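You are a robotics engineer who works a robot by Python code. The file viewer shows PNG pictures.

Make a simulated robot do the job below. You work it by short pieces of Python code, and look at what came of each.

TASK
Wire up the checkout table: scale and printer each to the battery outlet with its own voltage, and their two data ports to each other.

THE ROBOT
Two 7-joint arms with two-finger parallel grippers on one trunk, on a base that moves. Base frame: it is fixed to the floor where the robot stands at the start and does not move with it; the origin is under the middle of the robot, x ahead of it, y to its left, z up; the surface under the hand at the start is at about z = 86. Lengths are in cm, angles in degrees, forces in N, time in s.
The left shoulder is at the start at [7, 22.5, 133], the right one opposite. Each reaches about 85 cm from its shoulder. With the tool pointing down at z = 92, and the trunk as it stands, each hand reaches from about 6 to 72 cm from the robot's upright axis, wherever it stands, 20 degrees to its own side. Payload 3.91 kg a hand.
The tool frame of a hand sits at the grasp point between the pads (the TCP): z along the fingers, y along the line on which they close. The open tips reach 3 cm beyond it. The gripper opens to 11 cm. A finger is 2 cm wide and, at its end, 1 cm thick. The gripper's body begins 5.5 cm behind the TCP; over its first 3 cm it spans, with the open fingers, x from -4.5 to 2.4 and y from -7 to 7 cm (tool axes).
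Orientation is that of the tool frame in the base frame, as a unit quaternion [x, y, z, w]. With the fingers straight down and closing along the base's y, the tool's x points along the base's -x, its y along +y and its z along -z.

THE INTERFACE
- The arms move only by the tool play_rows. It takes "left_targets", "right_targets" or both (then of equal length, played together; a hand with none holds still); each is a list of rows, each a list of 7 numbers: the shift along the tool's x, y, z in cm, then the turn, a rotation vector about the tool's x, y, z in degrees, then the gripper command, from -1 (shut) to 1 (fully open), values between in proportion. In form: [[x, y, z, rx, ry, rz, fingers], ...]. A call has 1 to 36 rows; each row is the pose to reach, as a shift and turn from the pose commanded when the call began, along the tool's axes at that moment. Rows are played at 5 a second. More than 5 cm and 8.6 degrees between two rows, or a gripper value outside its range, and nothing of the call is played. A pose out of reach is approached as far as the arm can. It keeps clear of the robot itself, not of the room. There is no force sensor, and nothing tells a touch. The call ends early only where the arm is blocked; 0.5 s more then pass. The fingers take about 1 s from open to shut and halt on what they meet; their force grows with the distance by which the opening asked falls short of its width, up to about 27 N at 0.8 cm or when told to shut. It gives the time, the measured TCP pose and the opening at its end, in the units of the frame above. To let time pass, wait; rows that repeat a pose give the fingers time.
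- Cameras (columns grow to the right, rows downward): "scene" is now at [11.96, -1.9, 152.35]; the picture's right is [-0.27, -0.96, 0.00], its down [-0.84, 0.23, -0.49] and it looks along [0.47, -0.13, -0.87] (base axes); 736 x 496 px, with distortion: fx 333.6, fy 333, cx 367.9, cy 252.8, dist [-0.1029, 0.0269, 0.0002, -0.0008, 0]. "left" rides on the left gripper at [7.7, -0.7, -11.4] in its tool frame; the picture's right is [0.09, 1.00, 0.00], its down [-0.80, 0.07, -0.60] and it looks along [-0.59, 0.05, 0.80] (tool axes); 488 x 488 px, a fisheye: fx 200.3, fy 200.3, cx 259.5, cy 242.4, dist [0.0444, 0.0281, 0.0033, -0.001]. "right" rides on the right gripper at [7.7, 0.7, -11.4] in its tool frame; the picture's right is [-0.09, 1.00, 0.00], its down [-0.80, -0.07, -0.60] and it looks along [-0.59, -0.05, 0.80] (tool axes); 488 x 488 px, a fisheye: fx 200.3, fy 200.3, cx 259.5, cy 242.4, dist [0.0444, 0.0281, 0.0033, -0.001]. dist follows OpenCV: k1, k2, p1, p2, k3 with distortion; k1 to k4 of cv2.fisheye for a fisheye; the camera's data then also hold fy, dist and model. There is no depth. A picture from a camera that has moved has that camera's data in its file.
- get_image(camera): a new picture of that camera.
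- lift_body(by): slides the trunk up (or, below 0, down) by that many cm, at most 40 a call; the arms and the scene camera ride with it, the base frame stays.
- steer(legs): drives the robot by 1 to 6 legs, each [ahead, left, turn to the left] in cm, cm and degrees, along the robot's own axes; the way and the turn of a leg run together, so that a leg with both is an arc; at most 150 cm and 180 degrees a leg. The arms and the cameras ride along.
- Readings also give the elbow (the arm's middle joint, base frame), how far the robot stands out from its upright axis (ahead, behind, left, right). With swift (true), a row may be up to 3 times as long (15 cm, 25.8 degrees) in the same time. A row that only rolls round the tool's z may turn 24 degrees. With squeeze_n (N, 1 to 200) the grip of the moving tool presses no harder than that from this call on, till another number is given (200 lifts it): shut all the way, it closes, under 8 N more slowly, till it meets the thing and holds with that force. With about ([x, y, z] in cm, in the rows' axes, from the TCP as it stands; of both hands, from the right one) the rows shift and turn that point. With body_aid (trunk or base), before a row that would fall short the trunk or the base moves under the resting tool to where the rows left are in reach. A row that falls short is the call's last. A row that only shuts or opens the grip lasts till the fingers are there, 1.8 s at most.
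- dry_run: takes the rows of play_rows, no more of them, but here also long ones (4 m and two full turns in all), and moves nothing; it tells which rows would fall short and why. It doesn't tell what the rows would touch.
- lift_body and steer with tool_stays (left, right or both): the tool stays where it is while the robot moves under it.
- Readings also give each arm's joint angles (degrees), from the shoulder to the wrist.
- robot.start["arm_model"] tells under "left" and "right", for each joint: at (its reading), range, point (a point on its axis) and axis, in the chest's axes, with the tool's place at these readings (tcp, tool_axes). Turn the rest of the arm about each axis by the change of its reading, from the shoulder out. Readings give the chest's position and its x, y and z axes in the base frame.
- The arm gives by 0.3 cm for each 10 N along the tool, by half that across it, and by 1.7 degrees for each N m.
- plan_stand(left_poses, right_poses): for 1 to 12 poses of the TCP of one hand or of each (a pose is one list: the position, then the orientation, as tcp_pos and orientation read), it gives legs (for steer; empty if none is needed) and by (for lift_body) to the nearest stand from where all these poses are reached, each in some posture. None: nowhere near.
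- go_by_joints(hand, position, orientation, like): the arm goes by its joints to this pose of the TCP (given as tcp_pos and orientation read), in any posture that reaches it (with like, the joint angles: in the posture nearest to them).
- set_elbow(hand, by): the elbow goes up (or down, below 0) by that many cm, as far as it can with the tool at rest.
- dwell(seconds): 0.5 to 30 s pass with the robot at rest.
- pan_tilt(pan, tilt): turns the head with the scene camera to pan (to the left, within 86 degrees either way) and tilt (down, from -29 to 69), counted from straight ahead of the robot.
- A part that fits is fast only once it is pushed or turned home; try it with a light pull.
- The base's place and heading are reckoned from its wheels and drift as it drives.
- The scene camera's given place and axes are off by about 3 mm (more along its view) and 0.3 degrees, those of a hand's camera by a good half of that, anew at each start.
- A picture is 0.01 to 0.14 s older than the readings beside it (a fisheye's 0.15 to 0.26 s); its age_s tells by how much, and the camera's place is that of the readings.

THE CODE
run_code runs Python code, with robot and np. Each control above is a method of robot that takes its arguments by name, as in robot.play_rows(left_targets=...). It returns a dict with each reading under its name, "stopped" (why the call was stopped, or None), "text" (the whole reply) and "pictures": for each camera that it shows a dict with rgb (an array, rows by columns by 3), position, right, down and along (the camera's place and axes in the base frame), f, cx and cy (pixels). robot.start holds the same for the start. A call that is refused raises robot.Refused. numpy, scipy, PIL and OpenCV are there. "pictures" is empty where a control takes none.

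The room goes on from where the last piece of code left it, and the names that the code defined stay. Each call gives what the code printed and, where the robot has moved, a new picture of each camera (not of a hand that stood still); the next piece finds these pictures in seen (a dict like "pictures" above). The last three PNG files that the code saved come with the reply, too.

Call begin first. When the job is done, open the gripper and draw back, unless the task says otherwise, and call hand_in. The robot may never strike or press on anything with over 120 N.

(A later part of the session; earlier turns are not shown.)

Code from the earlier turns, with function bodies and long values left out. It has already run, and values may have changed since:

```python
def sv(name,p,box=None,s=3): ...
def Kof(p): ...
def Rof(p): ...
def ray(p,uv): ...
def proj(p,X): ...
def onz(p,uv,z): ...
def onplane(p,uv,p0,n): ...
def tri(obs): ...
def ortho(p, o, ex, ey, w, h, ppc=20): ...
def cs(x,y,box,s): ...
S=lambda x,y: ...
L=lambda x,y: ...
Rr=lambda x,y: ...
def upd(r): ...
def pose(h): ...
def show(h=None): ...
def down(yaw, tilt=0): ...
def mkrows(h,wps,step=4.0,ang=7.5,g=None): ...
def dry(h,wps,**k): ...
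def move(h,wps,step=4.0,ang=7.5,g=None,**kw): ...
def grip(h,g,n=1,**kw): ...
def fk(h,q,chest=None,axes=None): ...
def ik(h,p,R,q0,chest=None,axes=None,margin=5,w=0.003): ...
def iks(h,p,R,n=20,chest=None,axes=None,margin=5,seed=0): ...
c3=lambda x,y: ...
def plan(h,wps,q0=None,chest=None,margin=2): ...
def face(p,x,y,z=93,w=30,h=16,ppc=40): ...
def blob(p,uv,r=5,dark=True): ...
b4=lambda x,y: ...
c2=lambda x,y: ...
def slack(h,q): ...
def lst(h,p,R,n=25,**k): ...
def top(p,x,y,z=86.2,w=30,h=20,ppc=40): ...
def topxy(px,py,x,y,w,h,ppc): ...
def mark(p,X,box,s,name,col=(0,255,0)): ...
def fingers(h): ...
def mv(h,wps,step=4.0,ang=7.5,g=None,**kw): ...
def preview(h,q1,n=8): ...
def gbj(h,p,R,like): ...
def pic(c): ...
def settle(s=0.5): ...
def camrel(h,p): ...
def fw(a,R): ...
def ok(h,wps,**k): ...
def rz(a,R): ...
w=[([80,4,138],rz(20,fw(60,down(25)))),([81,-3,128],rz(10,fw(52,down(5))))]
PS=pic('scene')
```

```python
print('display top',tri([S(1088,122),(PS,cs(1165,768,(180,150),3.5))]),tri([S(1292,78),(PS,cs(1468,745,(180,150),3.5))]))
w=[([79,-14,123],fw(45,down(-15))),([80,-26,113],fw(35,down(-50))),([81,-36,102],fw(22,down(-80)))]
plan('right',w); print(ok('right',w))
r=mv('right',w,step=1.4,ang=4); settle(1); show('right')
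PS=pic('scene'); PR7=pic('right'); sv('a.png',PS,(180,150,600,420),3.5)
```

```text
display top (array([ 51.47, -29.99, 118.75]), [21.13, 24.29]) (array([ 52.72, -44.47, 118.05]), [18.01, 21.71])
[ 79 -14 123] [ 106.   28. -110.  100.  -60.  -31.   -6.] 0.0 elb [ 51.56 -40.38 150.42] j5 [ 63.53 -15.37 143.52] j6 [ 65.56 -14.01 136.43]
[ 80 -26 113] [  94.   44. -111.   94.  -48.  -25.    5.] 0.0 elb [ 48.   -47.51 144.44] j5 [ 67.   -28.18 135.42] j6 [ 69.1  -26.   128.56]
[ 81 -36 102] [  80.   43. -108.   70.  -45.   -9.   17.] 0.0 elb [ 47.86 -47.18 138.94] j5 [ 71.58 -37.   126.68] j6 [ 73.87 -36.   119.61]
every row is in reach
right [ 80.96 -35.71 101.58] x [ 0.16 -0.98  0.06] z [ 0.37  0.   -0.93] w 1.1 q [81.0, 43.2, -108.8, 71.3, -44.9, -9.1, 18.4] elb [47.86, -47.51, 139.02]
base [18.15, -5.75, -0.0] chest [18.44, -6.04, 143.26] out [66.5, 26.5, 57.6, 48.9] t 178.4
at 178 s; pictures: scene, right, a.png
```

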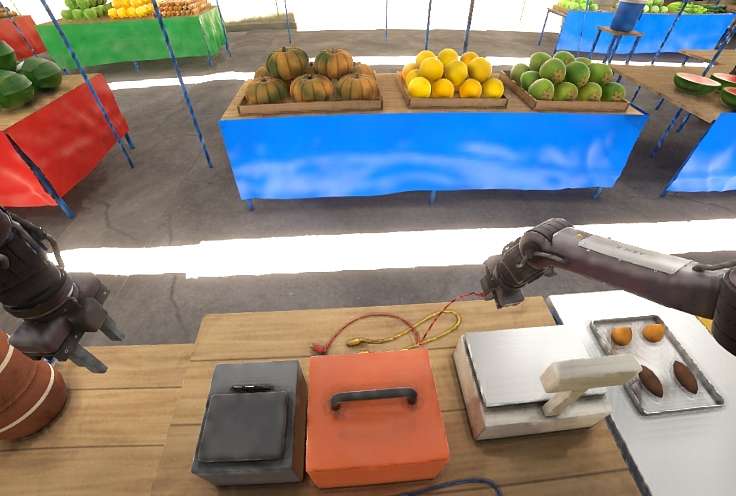

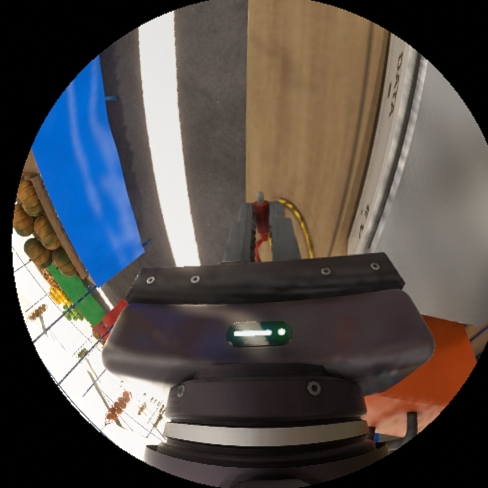

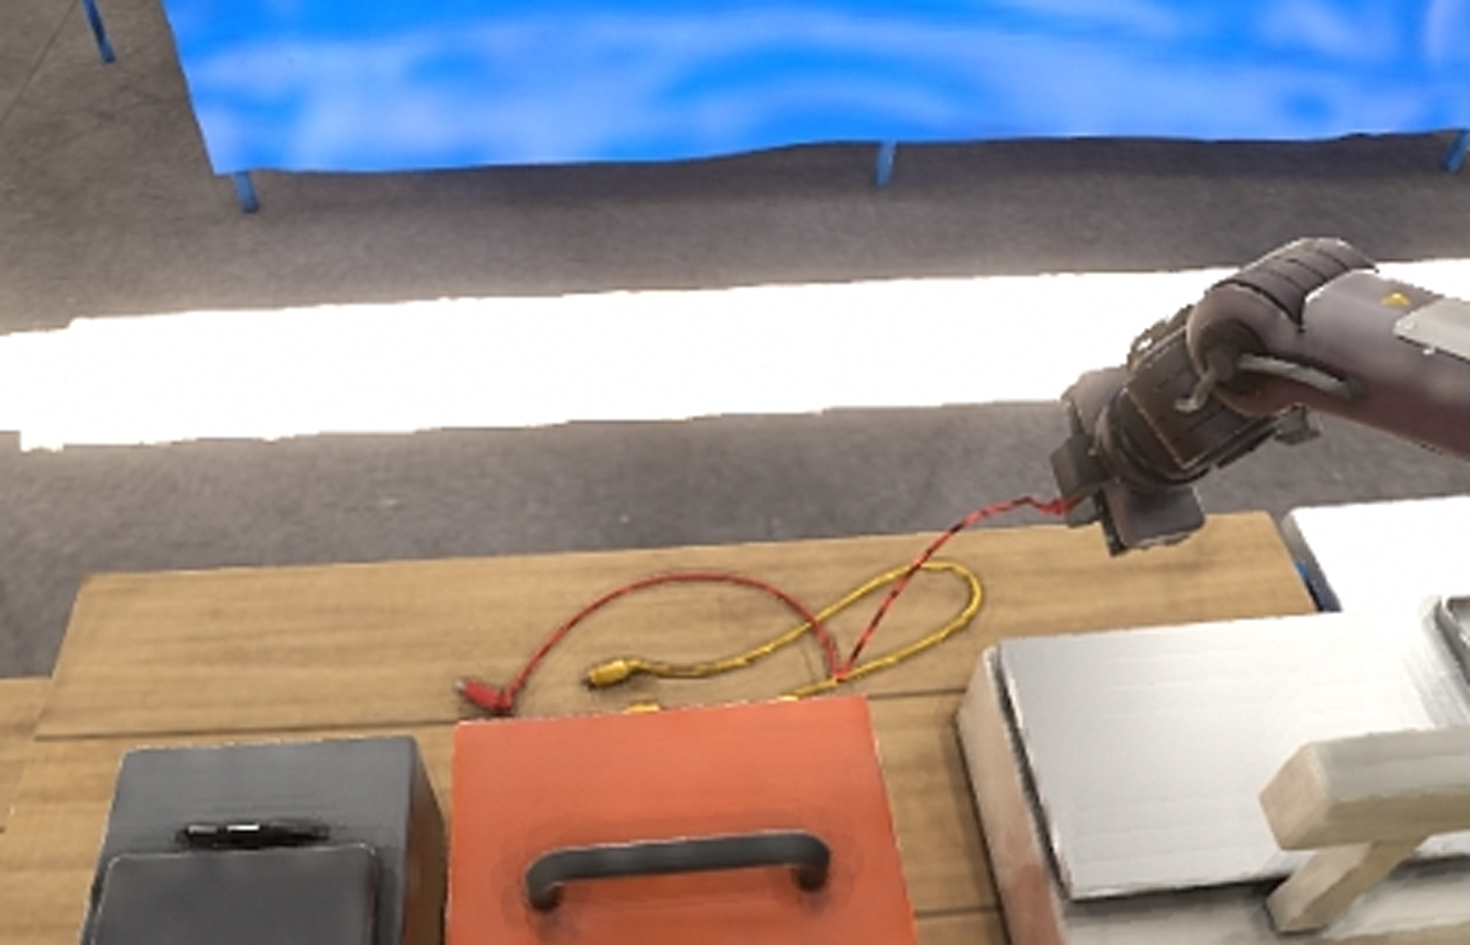

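```python
w=[([84,-38,96],fw(17,down(-92))),([84,-38,89.8],fw(15,down(-94)))]
plan('right',w); print(ok('right',w))
r=mv('right',w[:1],step=1.5,ang=4); settle(0.5); show('right')
print(ok('right',w[1:]))
PR7=pic('right')
```

```text
[ 84 -38  96] [  73.   28. -108.   40.  -45.    4.   21.] 0.0 elb [ 51.01 -40.75 134.58] j5 [ 76.08 -37.49 121.27] j6 [ 78.43 -38.   114.17]
[ 84.  -38.   89.8] [  64.   11. -136.   13.  -30.   28.   41.] 0.02 elb [ 51.16 -32.73 129.09] j5 [ 75.28 -35.14 113.97] j6 [ 79.06 -38.   108.16]
every row is in reach
right [ 84.   -37.93  96.19] x [-0.04 -1.   -0.01] z [ 0.29 -0.   -0.96] w 1.1 q [73.0, 30.2, -106.6, 43.5, -45.2, 1.7, 21.0] elb [50.59, -42.03, 134.87]
base [18.15, -5.75, -0.0] chest [18.49, -6.02, 143.26] out [69.9, 26.5, 57.6, 42.8] t 180.5
every row is in reach
at 181 s; pictures: scene, right
```

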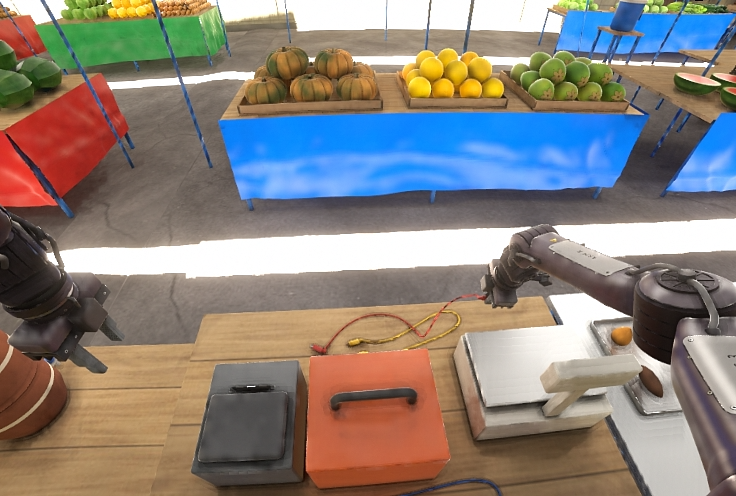

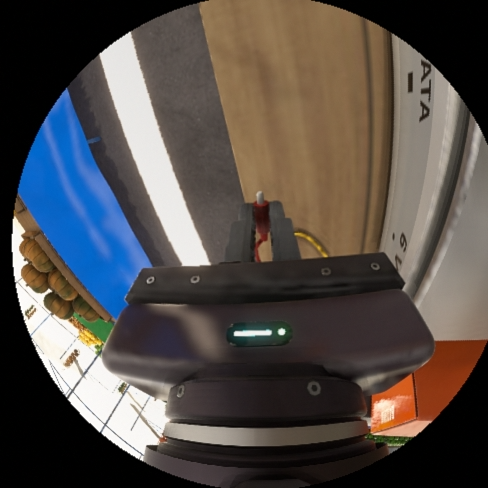

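```python
a=onz(PR7,(392,120),86); b=onz(PR7,(383,230),86); print(a,b, onz(PR7,(222,100),86))
if max(a[0],b[0])<75:
    r=mv('right',w[1:],step=1.0,ang=4); settle(0.5); show('right')
    grip('right',-0.55,3); settle(0.5)
    r=mv('right',[([83.5,-38,96],fw(17,down(-92)))],step=1.2); settle(0.5); show('right')
PS=pic('scene'); sv('a.png',PS,(180,150,600,420),3.5)
```

```text
[ 73.67 -44.74  86.  ] [ 72.71 -32.8   86.  ] [ 90.02 -47.59  86.  ]
right [ 84.22 -38.06  89.7 ] x [-0.06 -1.   -0.02] z [ 0.26  0.   -0.97] w 1.1 q [63.1, 9.9, -132.9, 9.2, -32.1, 28.6, 36.6] elb [51.13, -32.02, 128.55]
base [18.15, -5.75, -0.0] chest [18.37, -5.92, 143.24] out [70.5, 26.5, 57.7, 42.5] t 183.0
right [ 83.28 -38.    96.07] x [-0.04 -1.   -0.01] z [ 0.29 -0.   -0.96] w 2.5 q [68.5, 31.8, -95.2, 43.8, -48.6, -4.7, 14.2] elb [49.51, -42.58, 133.66]
base [18.15, -5.75, -0.0] chest [18.39, -5.92, 143.51] out [69.2, 26.5, 57.6, 42.9] t 187.0
at 187 s; pictures: scene, right, a.png
```

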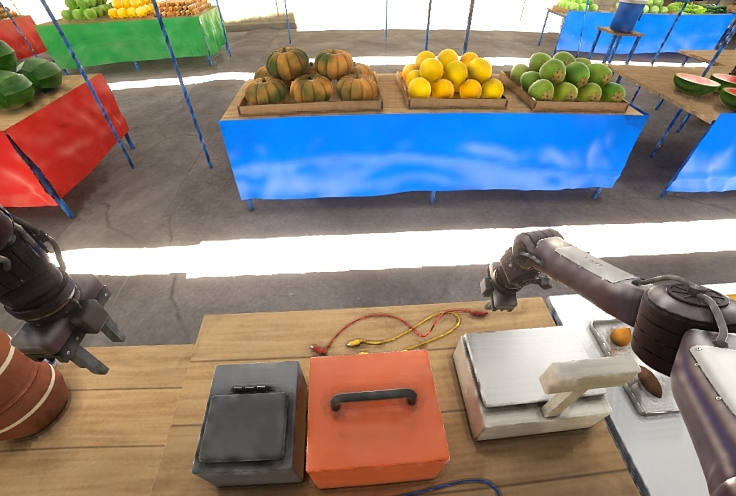

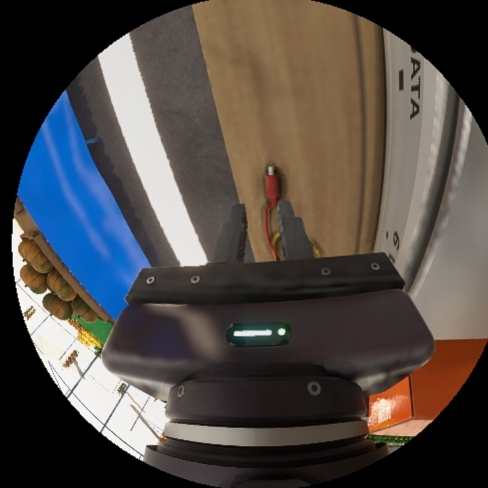

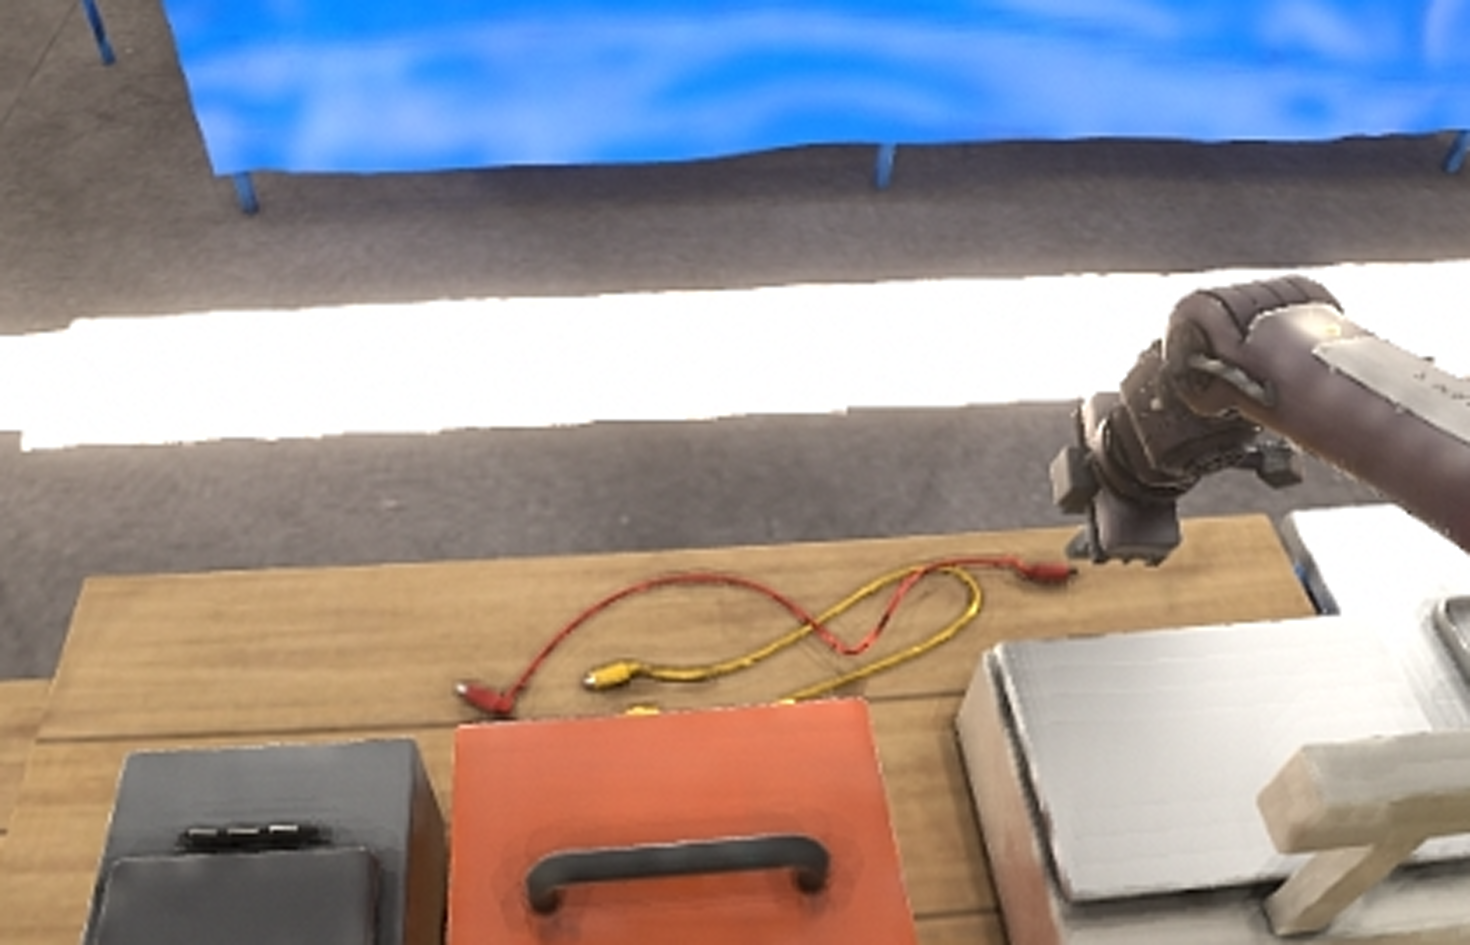

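```python
r=mv('right',[([80,-38,112],fw(20,down(-100))),([72,-36,130],fw(25,down(-120))),([58,-32,136],fw(25,down(-140)))]); show('right')
r=upd(robot.steer(legs=[[-6,0,0]])); show('left')
Rb=fw(14,down(94)); zb=Rb.as_matrix()[:,2]; tipb=np.array([36.6,21.5,86.6])
w=[([38,28,112],down(90)),(tipb-10*zb,Rb),(tipb-3*zb,Rb),(tipb-10*zb,Rb),([36,33,100],down(60)),([45,36,100],down(10)),([66,36,100],down(-10)),([75,31,98],down(-70)),([73,24,89.5],down(-125))]
plan('left',w); print(ok('left',w[:3]))
```

```text
right [ 58.15 -31.95 135.94] x [-0.7  -0.64 -0.32] z [ 0.42 -0.   -0.91] w 2.5 q [157.3, 67.7, -122.8, 135.9, -84.2, 15.5, 114.9] elb [30.91, -55.57, 154.94]
base [18.15, -5.75, -0.0] chest [18.31, -6.01, 143.45] out [43.5, 26.5, 57.5, 56.7] t 190.3
left [ 48.11  33.84 122.27] x [ 0.  1. -0.] z [ 0.01 -0.   -1.  ] w 4.38 q [-5.3, 115.2, 0.4, 120.8, -71.6, 18.6, 34.8] elb [21.8, 43.51, 156.09]
base [11.5, -6.05, 0.4] chest [11.54, -6.05, 143.45] out [42.7, 26.5, 57.6, 56.8] t 191.9
[ 38  28 112] [ -5. 111. -19. 140. -58.  -3.  45.] 0.0 elb [ 20.54  44.8  153.58] j5 [ 38.33  28.3  138.48] j6 [ 38.02  28.   131.  ]
[34.18 21.5  96.3 ] [-21.  81. -41. 131. -20. -46.  12.] 0.01 elb [ 17.22  46.05 137.48] j5 [ 29.1   26.87 119.95] j6 [ 29.6   21.51 114.75]
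[35.87 21.5  89.51] [-17.  68. -46. 117. -16. -45.  -0.] 0.0 elb [ 15.69  43.92 131.13] j5 [ 29.64  26.75 113.05] j6 [ 31.29  21.51 107.95]
[34.18 21.5  96.3 ] [-18.  82. -44. 131. -20. -46.  13.] 0.0 elb [ 17.46  46.08 137.6 ] j5 [ 29.12  26.86 119.96] j6 [ 29.6   21.5  114.74]
[ 36  33 100] [-12.  98. -35. 123. -45. -16.  -6.] 0.0 elb [ 20.09  46.46 146.23] j5 [ 36.86  34.88 126.2 ] j6 [ 36.01  33.   119.  ]
[ 45  36 100] [  8.  80. -35. 105. -67. -16. -65.] 0.0 elb [ 20.43  45.91 137.29] j5 [ 45.54  38.02 126.2 ] j6 [ 45.01  35.99 119.  ]
[ 66  36 100] [  55.   42.  -53.   45.  -80.  -25. -108.] 0.01 elb [ 37.73  35.67 131.28] j5 [ 65.54  39.18 125.77] j6 [ 66.    35.99 119.  ]
[75 31 98] [  73.   13. -145.   13.  -47.   47. -132.] 0.56 elb [ 45.79  22.21 133.6 ] j5 [ 71.69  26.06 122.19] j6 [ 74.37  30.9  117.13]
[73.  24.  89.5] [  70.   11. -145.   25.  -35.   35. -170.] 1.63 elb [ 45.33  21.32 131.98] j5 [ 68.22  20.71 114.89] j6 [ 71.42  23.79 108.86]
every row is in reach
at 192 s; pictures: scene, right, left
```

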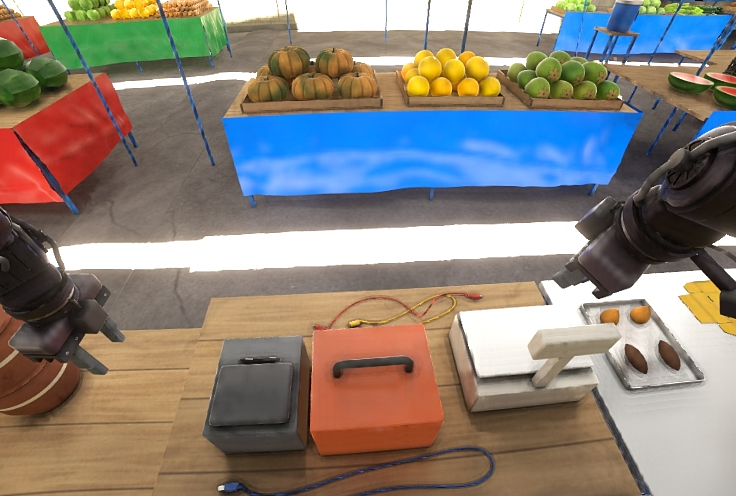

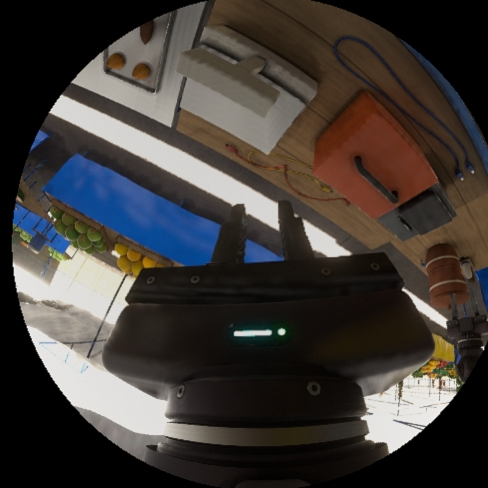

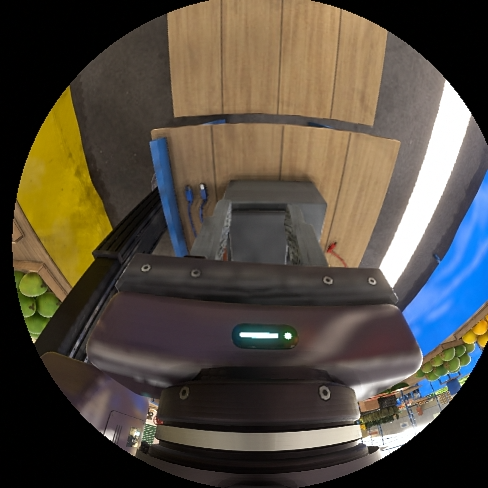

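```python
r=mv('left',[([35,28,112],down(90)),(tipb-14*zb+[-0.5,0,0],Rb),(tipb-8*zb,Rb)],step=3,g=-0.45); settle(); show('left')
PL7=pic('left')
mark(PL7,np.vstack([fingers('left'),tipb]),(170,120,350,270),7,'a.png')
sv('b.png',top(PL7,36,21,86.7,16,16,60),None,1)
```

```text
left [34.99 21.52 94.18] x [-0.06  1.   -0.02] z [ 0.24 -0.   -0.97] w 3.09 q [57.3, 79.0, -125.5, 127.3, -11.8, -44.6, 18.3] elb [24.39, 45.66, 138.77]
base [11.54, -6.05, 0.4] chest [12.06, -6.06, 143.45] out [43.2, 26.5, 58.9, 56.8] t 197.3
at 197 s; pictures: scene, right, left, a.png, b.png
```

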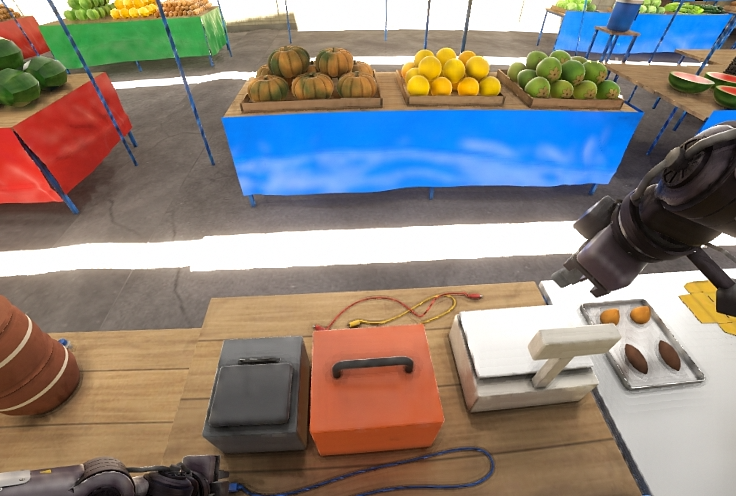

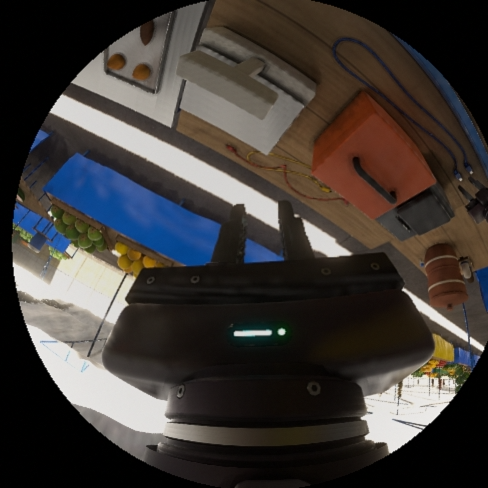

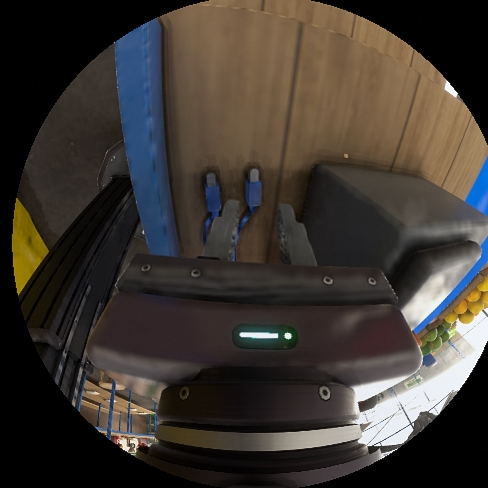

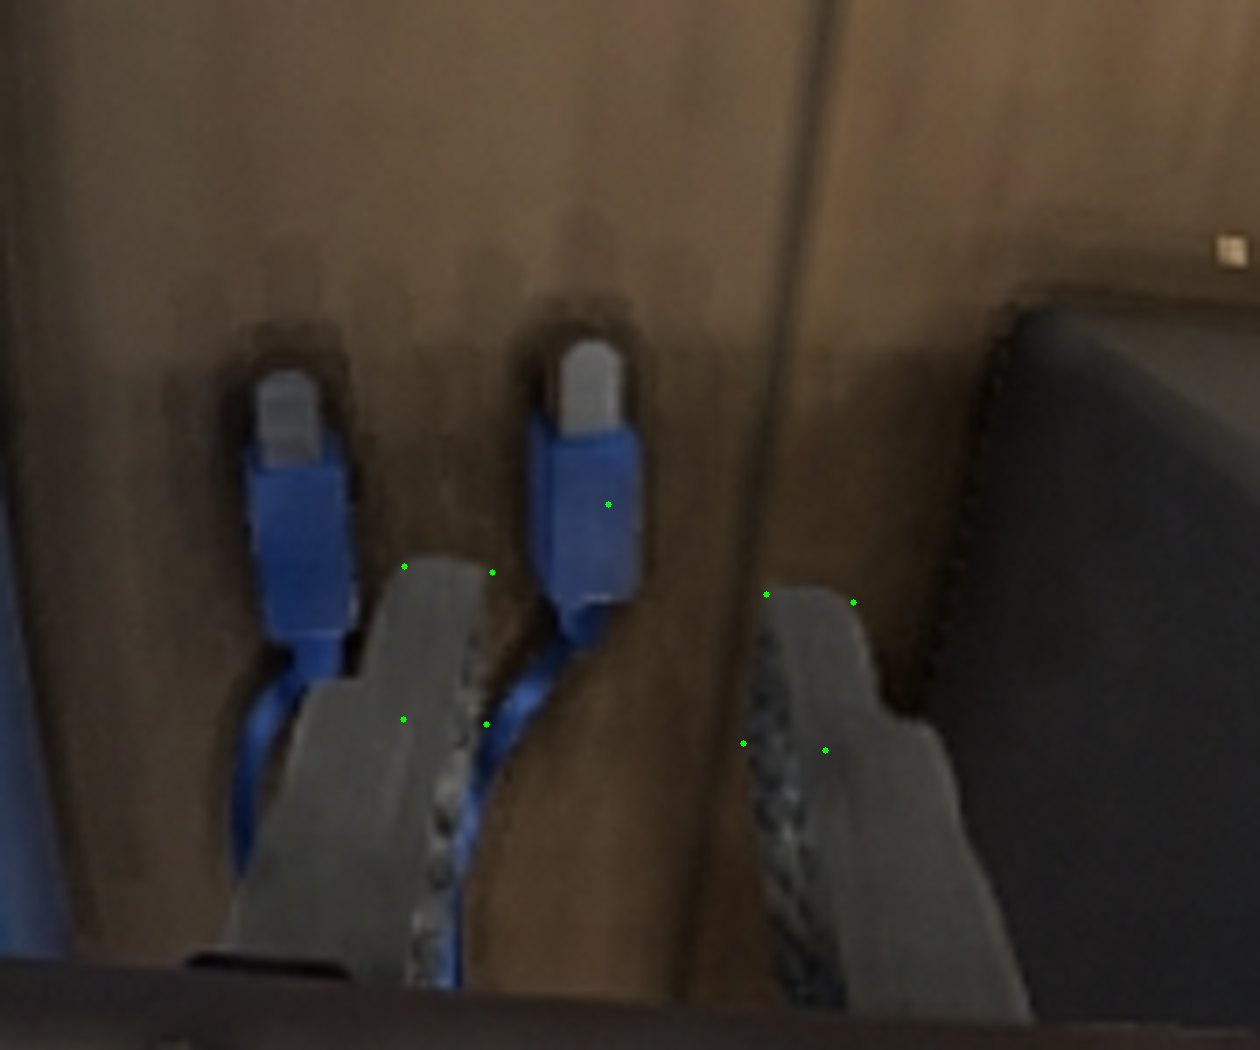

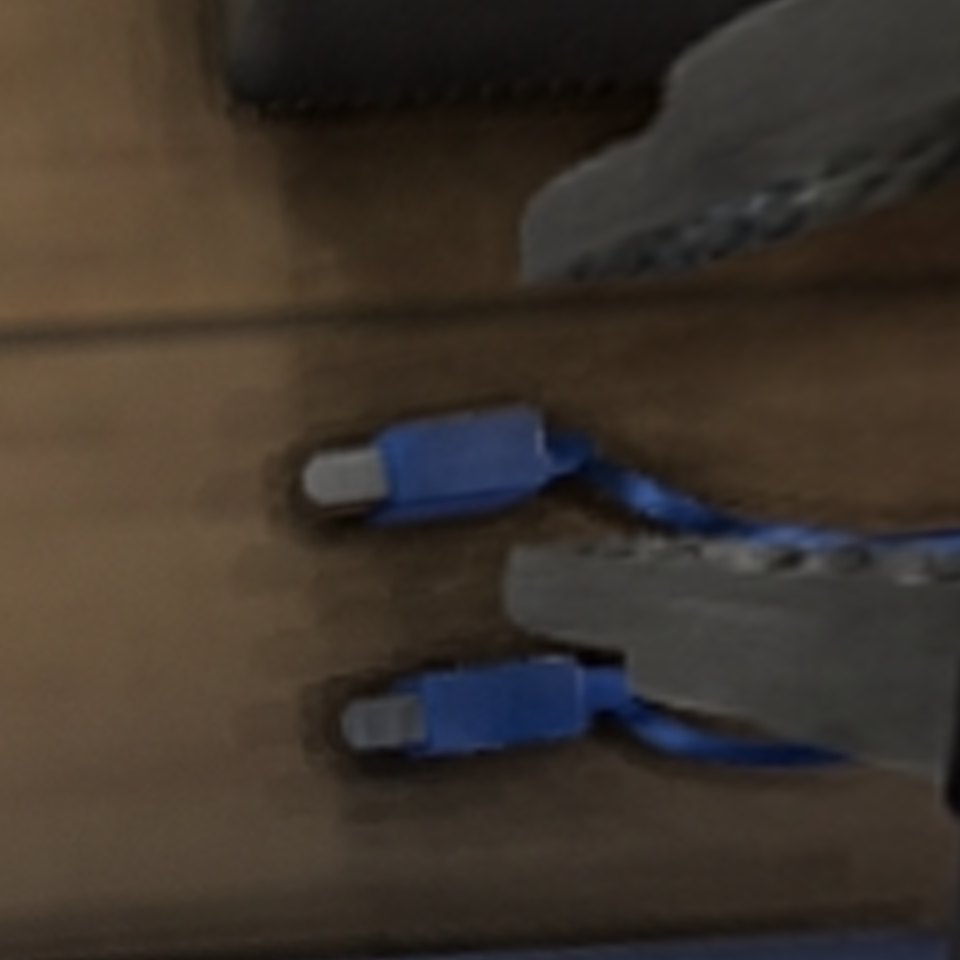

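```python
Rb=fw(15,down(94)); zb=Rb.as_matrix()[:,2]; tipb=np.array([36.2,21.2,86.7])
r=mv('left',[(tipb-7*zb,Rb),(tipb-3*zb,Rb)],step=1); settle(); show('left')
grip('left',-1,2); settle(); show('left')
PL8=pic('left'); mark(PL8,fingers('left'),(170,120,350,270),7,'a.png')
r=mv('left',[(tipb-9*zb,Rb),([34,26,100],down(90))],step=2); settle(); show('left')
```

```text
left [35.42 21.2  89.68] x [-0.07  1.   -0.02] z [ 0.26  0.   -0.97] w 3.09 q [49.5, 71.5, -123.5, 118.7, -3.0, -43.9, 16.2] elb [26.27, 44.23, 135.41]
base [11.54, -6.05, 0.4] chest [12.04, -6.05, 143.34] out [43.2, 26.5, 57.9, 56.8] t 199.9
left [35.39 21.17 89.77] x [-0.07  1.   -0.02] z [ 0.26  0.   -0.97] w 1.31 q [49.6, 71.8, -123.4, 119.0, -3.3, -43.8, 16.3] elb [26.38, 44.48, 135.56]
base [11.54, -6.05, 0.4] chest [12.01, -6.07, 143.34] out [43.2, 26.5, 57.9, 56.8] t 201.3
left [33.96 25.97 99.96] x [ 0.  1. -0.] z [-0. -0. -1.] w 1.21 q [63.3, 90.0, -109.7, 131.7, -51.8, -28.7, 31.0] elb [20.07, 46.51, 142.25]
base [11.54, -6.05, 0.4] chest [12.02, -6.02, 143.34] out [43.2, 26.5, 59.3, 56.7] t 204.2
at 204 s; pictures: scene, left, a.png
```

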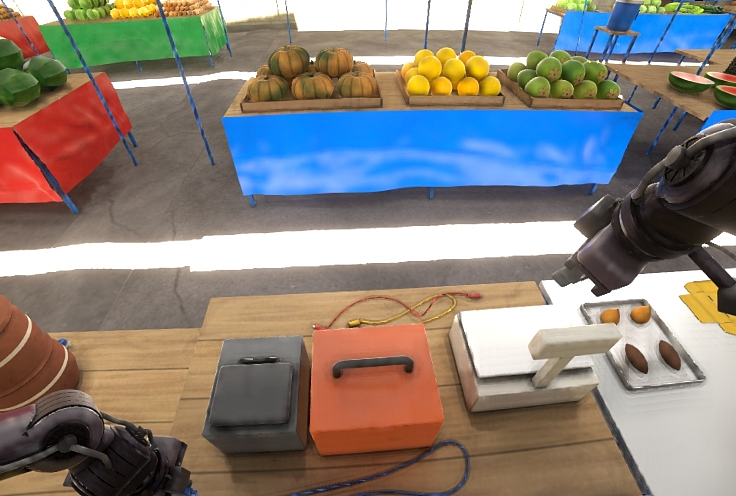

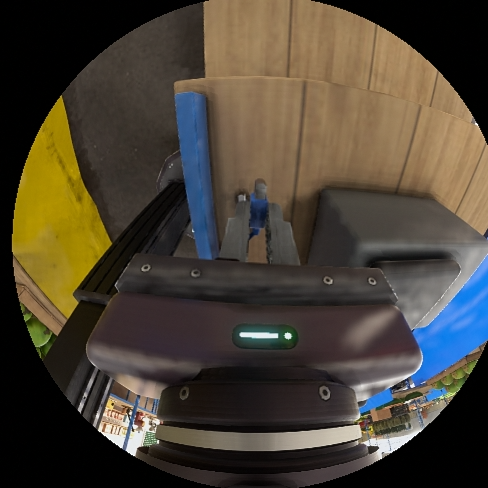

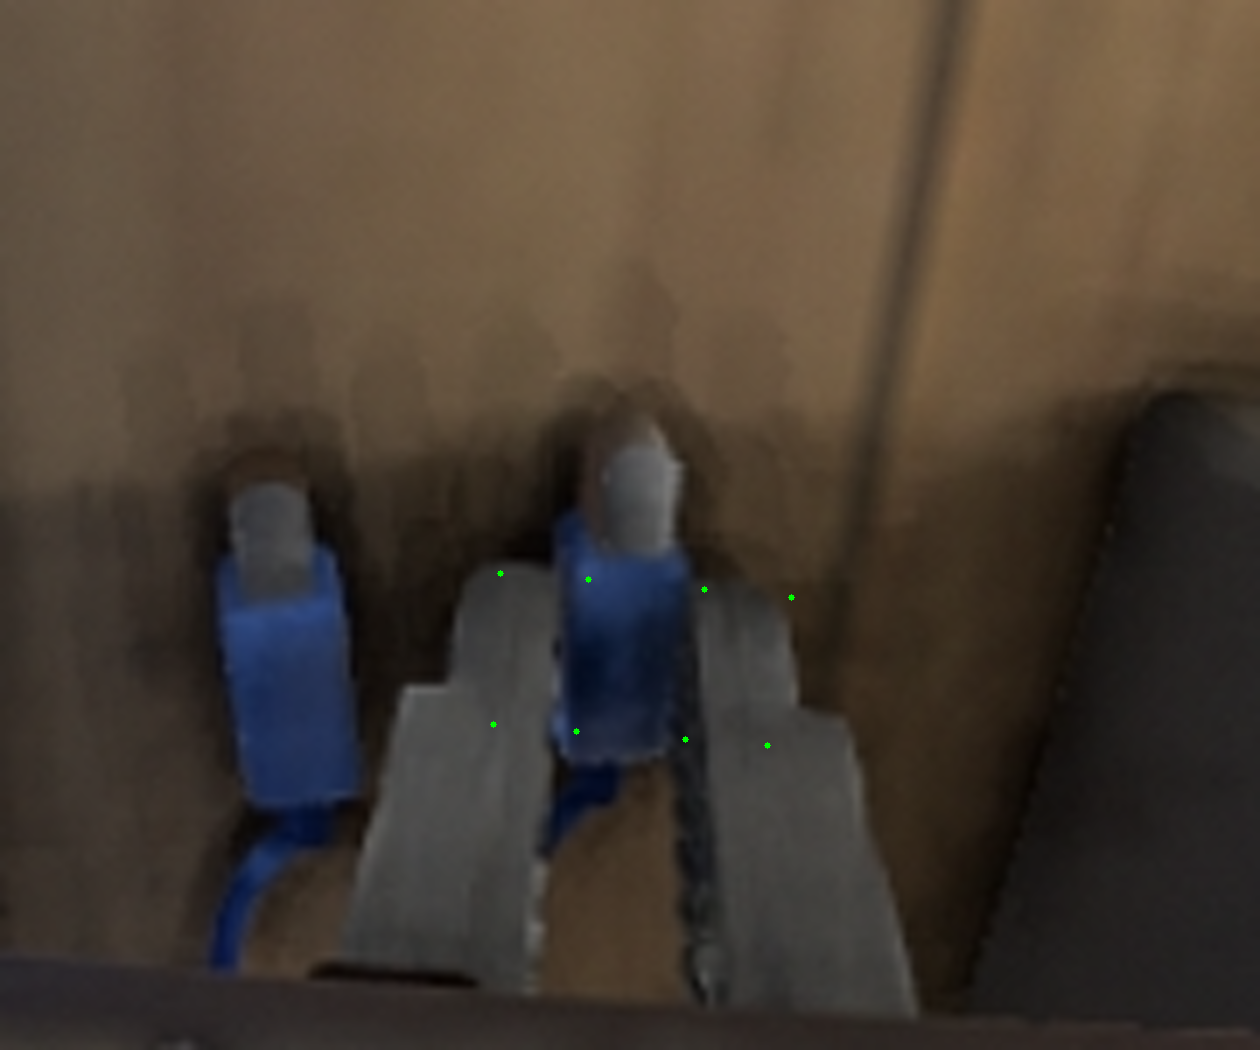

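```python
w=[([37,33,99],down(55)),([46,34,99],down(10)),([58,34,99],down(0))]
r=mv('left',w,step=1.6,ang=5); settle(); show('left')
upd(robot.pan_tilt(pan=15,tilt=55))
PS=pic('scene'); sv('a.png',PS,(150,150,570,460),3.5)
```

```text
left [58.12 34.04 98.94] x [ 1. -0. -0.] z [-0.    0.01 -1.  ] w 1.21 q [73.9, 61.9, -102.3, 82.3, -62.8, -4.3, -70.0] elb [33.7, 41.81, 138.59]
base [11.54, -6.05, 0.4] chest [12.34, -6.09, 143.6] out [56.8, 26.5, 54.7, 56.8] t 210.3
at 211 s; pictures: scene, left, a.png
```

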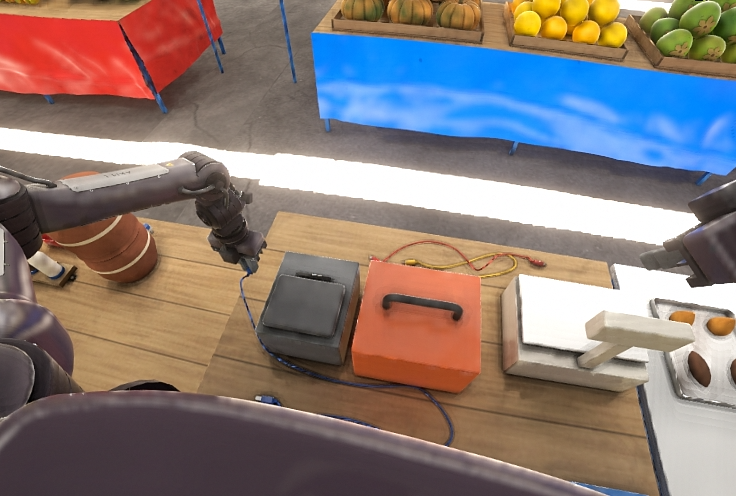

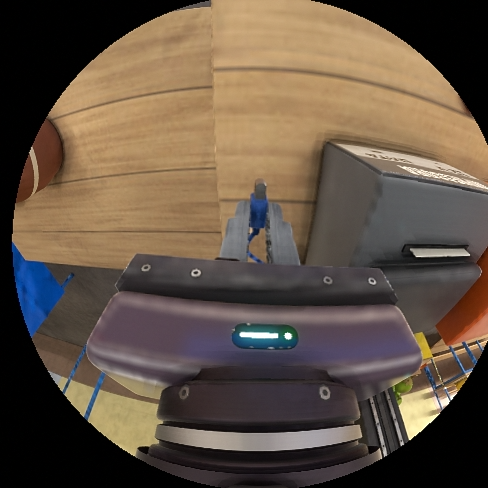

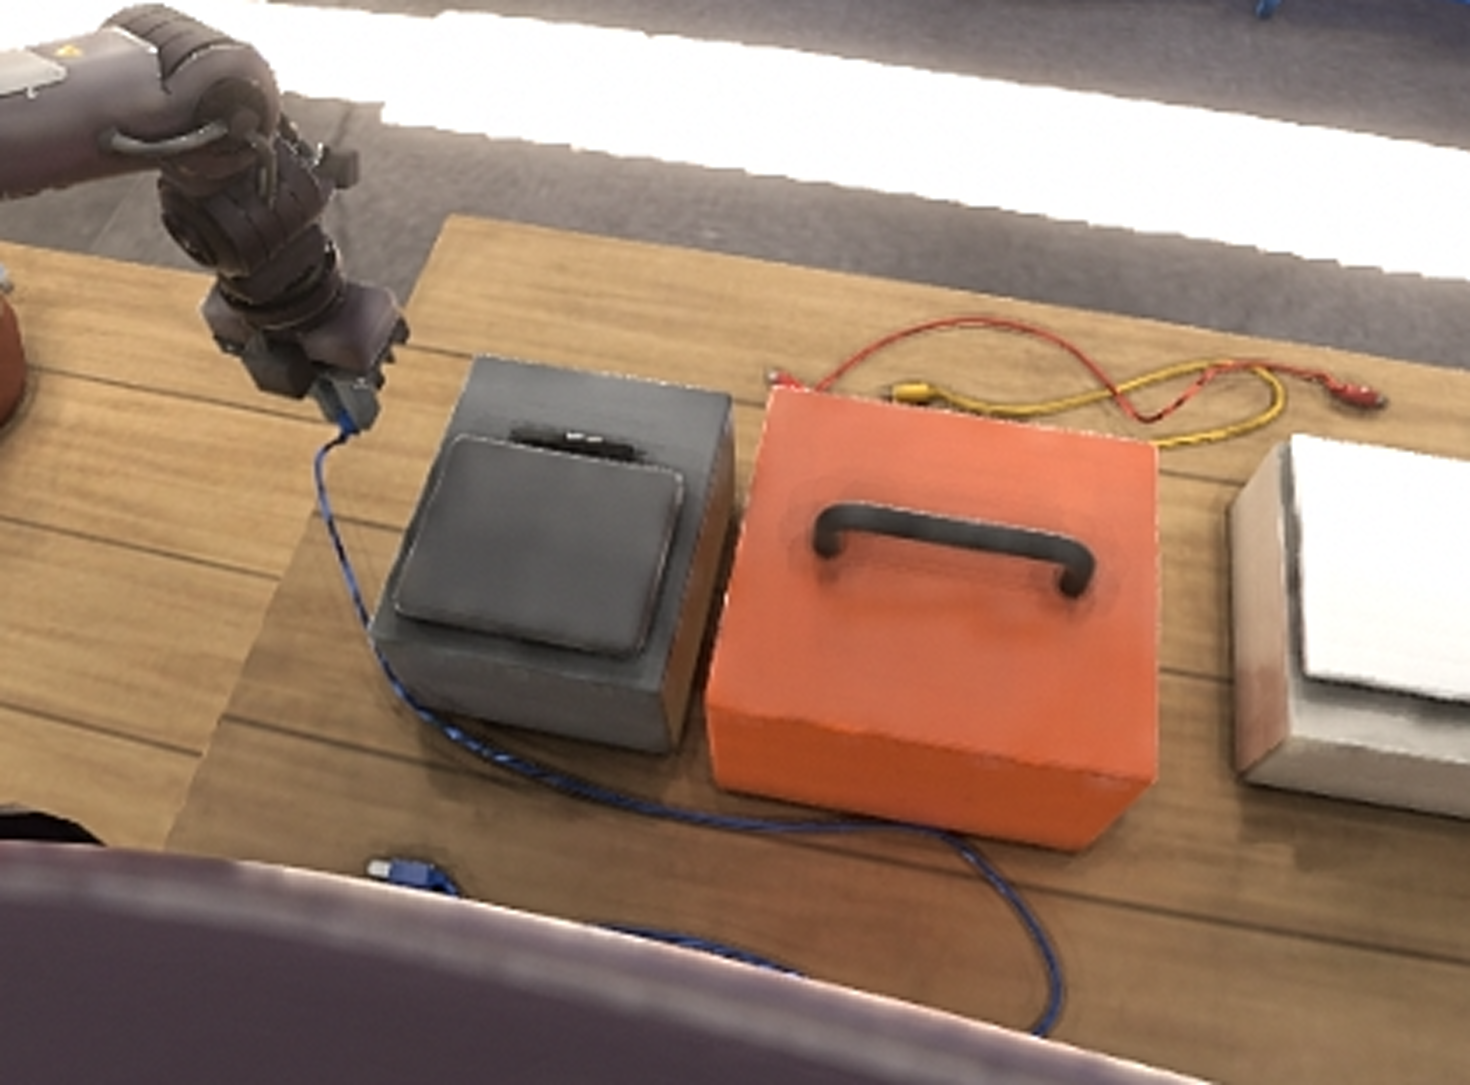

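```python
r=upd(robot.steer(legs=[[7,0,0]])); show('left')
w=[([73,33,98],down(-40)),([76,27,96],down(-80)),([75,22,93],down(-100))]
plan('left',w); print(ok('left',w))
r=mv('left',w,step=1.4,ang=5); settle(); show('left')
PS=pic('scene'); sv('a.png',PS,(150,150,570,460),3.5)
```

```text
left [65.37 34.01 98.77] x [ 1.  0. -0.] z [-0.  0. -1.] w 1.21 q [73.9, 61.9, -102.3, 82.5, -62.8, -4.4, -69.9] elb [40.91, 41.87, 139.03]
base [18.84, -5.78, -0.1] chest [19.73, -5.97, 143.45] out [57.0, 26.5, 54.8, 56.8] t 213.2
[73 33 98] [  79.   45. -113.   60.  -60.    7. -111.] 0.0 elb [ 48.16  36.53 138.42] j5 [ 72.68  32.07 124.43] j6 [ 73.    32.99 117.  ]
[76 27 96] [  81.   32. -123.   54.  -54.   15. -141.] 0.0 elb [ 51.99  31.08 138.07] j5 [ 75.09  25.35 122.26] j6 [ 76.  27. 115.]
[75 22 93] [  79.   26. -127.   55.  -49.   14. -153.] 0.0 elb [ 53.01  28.58 137.04] j5 [ 73.92  20.59 119.28] j6 [ 75.  22. 112.]
every row is in reach
left [74.79 22.05 93.36] x [-0.17 -0.98 -0.  ] z [-0.  0. -1.] w 1.2 q [77.8, 28.0, -122.3, 55.6, -52.0, 10.6, -155.7] elb [52.03, 29.15, 136.71]
base [18.8, -5.78, -0.1] chest [19.44, -6.09, 143.56] out [62.1, 26.5, 42.7, 56.9] t 219.9
at 220 s; pictures: scene, right, left, a.png
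```

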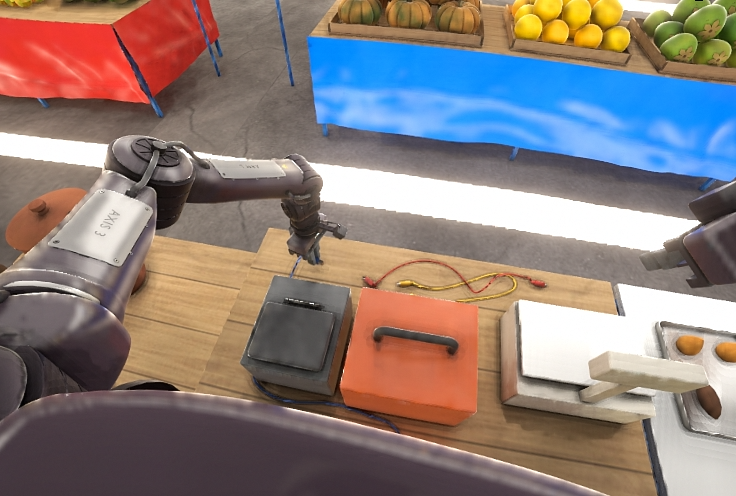

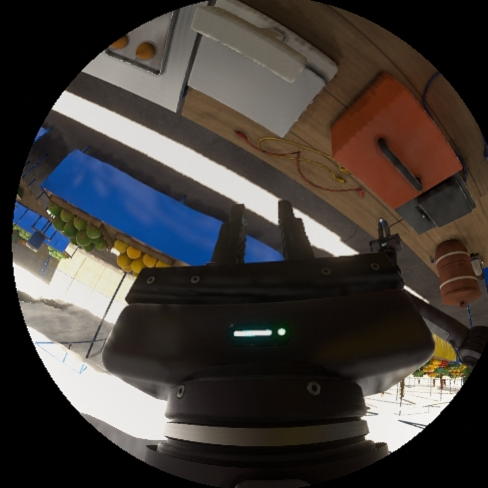

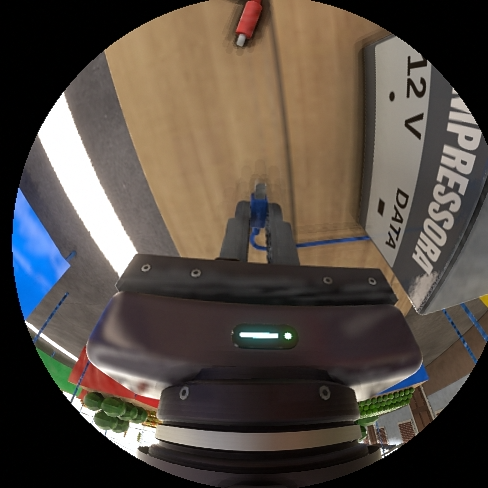

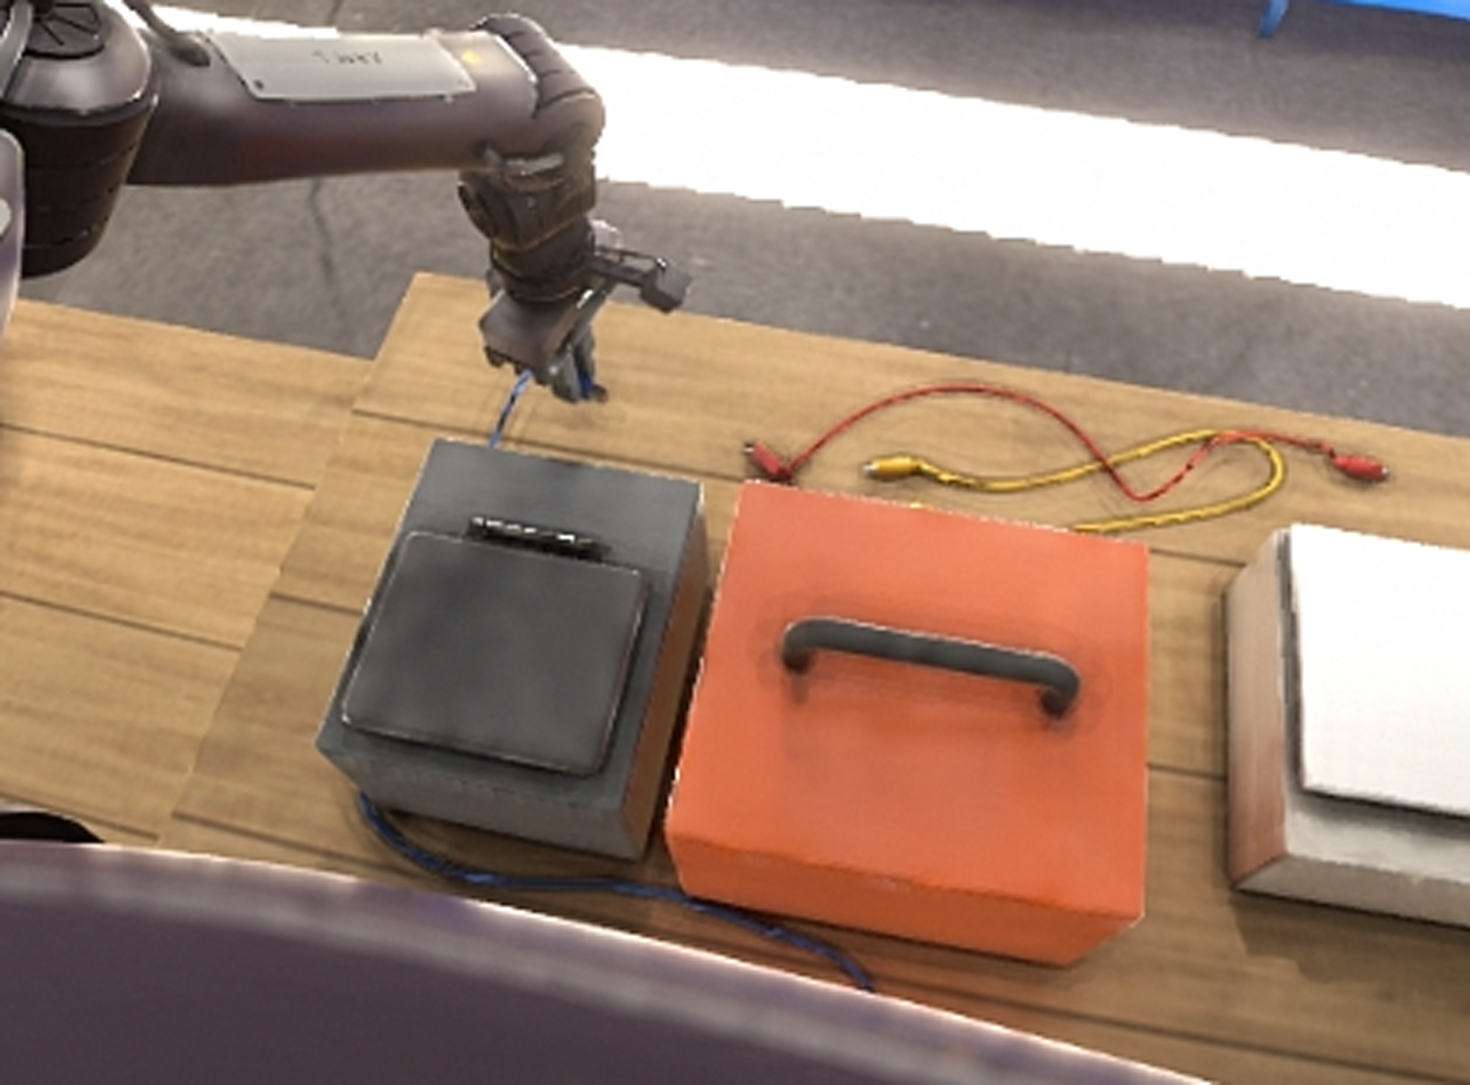

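```python
w=[([77,12,94],down(-90)),([75,19,92],down(-100)),([74.5,21,89.8],down(-100))]
r=mv('left',w,step=1.2,ang=5); settle(); show('left')
grip('left',-0.5,3); settle()
r=mv('left',[([74.5,21,96],None)],step=1.5); settle(); PL9=pic('left')
r=mv('left',[([74,24,108],down(-60))],step=3); settle(); show('left')
sv('a.png',PL9,(130,80,400,280),5)
```

```text
left [74.69 20.87 89.92] x [-0.17 -0.98 -0.  ] z [ 0.  0. -1.] w 1.2 q [73.1, 23.4, -123.3, 48.8, -48.6, 12.0, -155.7] elb [52.33, 27.22, 134.1]
base [18.8, -5.79, -0.1] chest [19.31, -6.24, 143.57] out [61.8, 26.5, 40.4, 57.0] t 224.7
left [ 73.93  23.97 108.  ] x [ 0.5  -0.87  0.  ] z [ 0.01 -0.   -1.  ] w 2.72 q [91.3, 43.5, -110.2, 76.2, -71.0, 5.2, -116.9] elb [48.7, 35.73, 143.43]
base [18.8, -5.78, -0.1] chest [19.3, -6.09, 143.53] out [61.9, 26.5, 49.3, 56.9] t 231.2
at 231 s; pictures: scene, left, a.png
```

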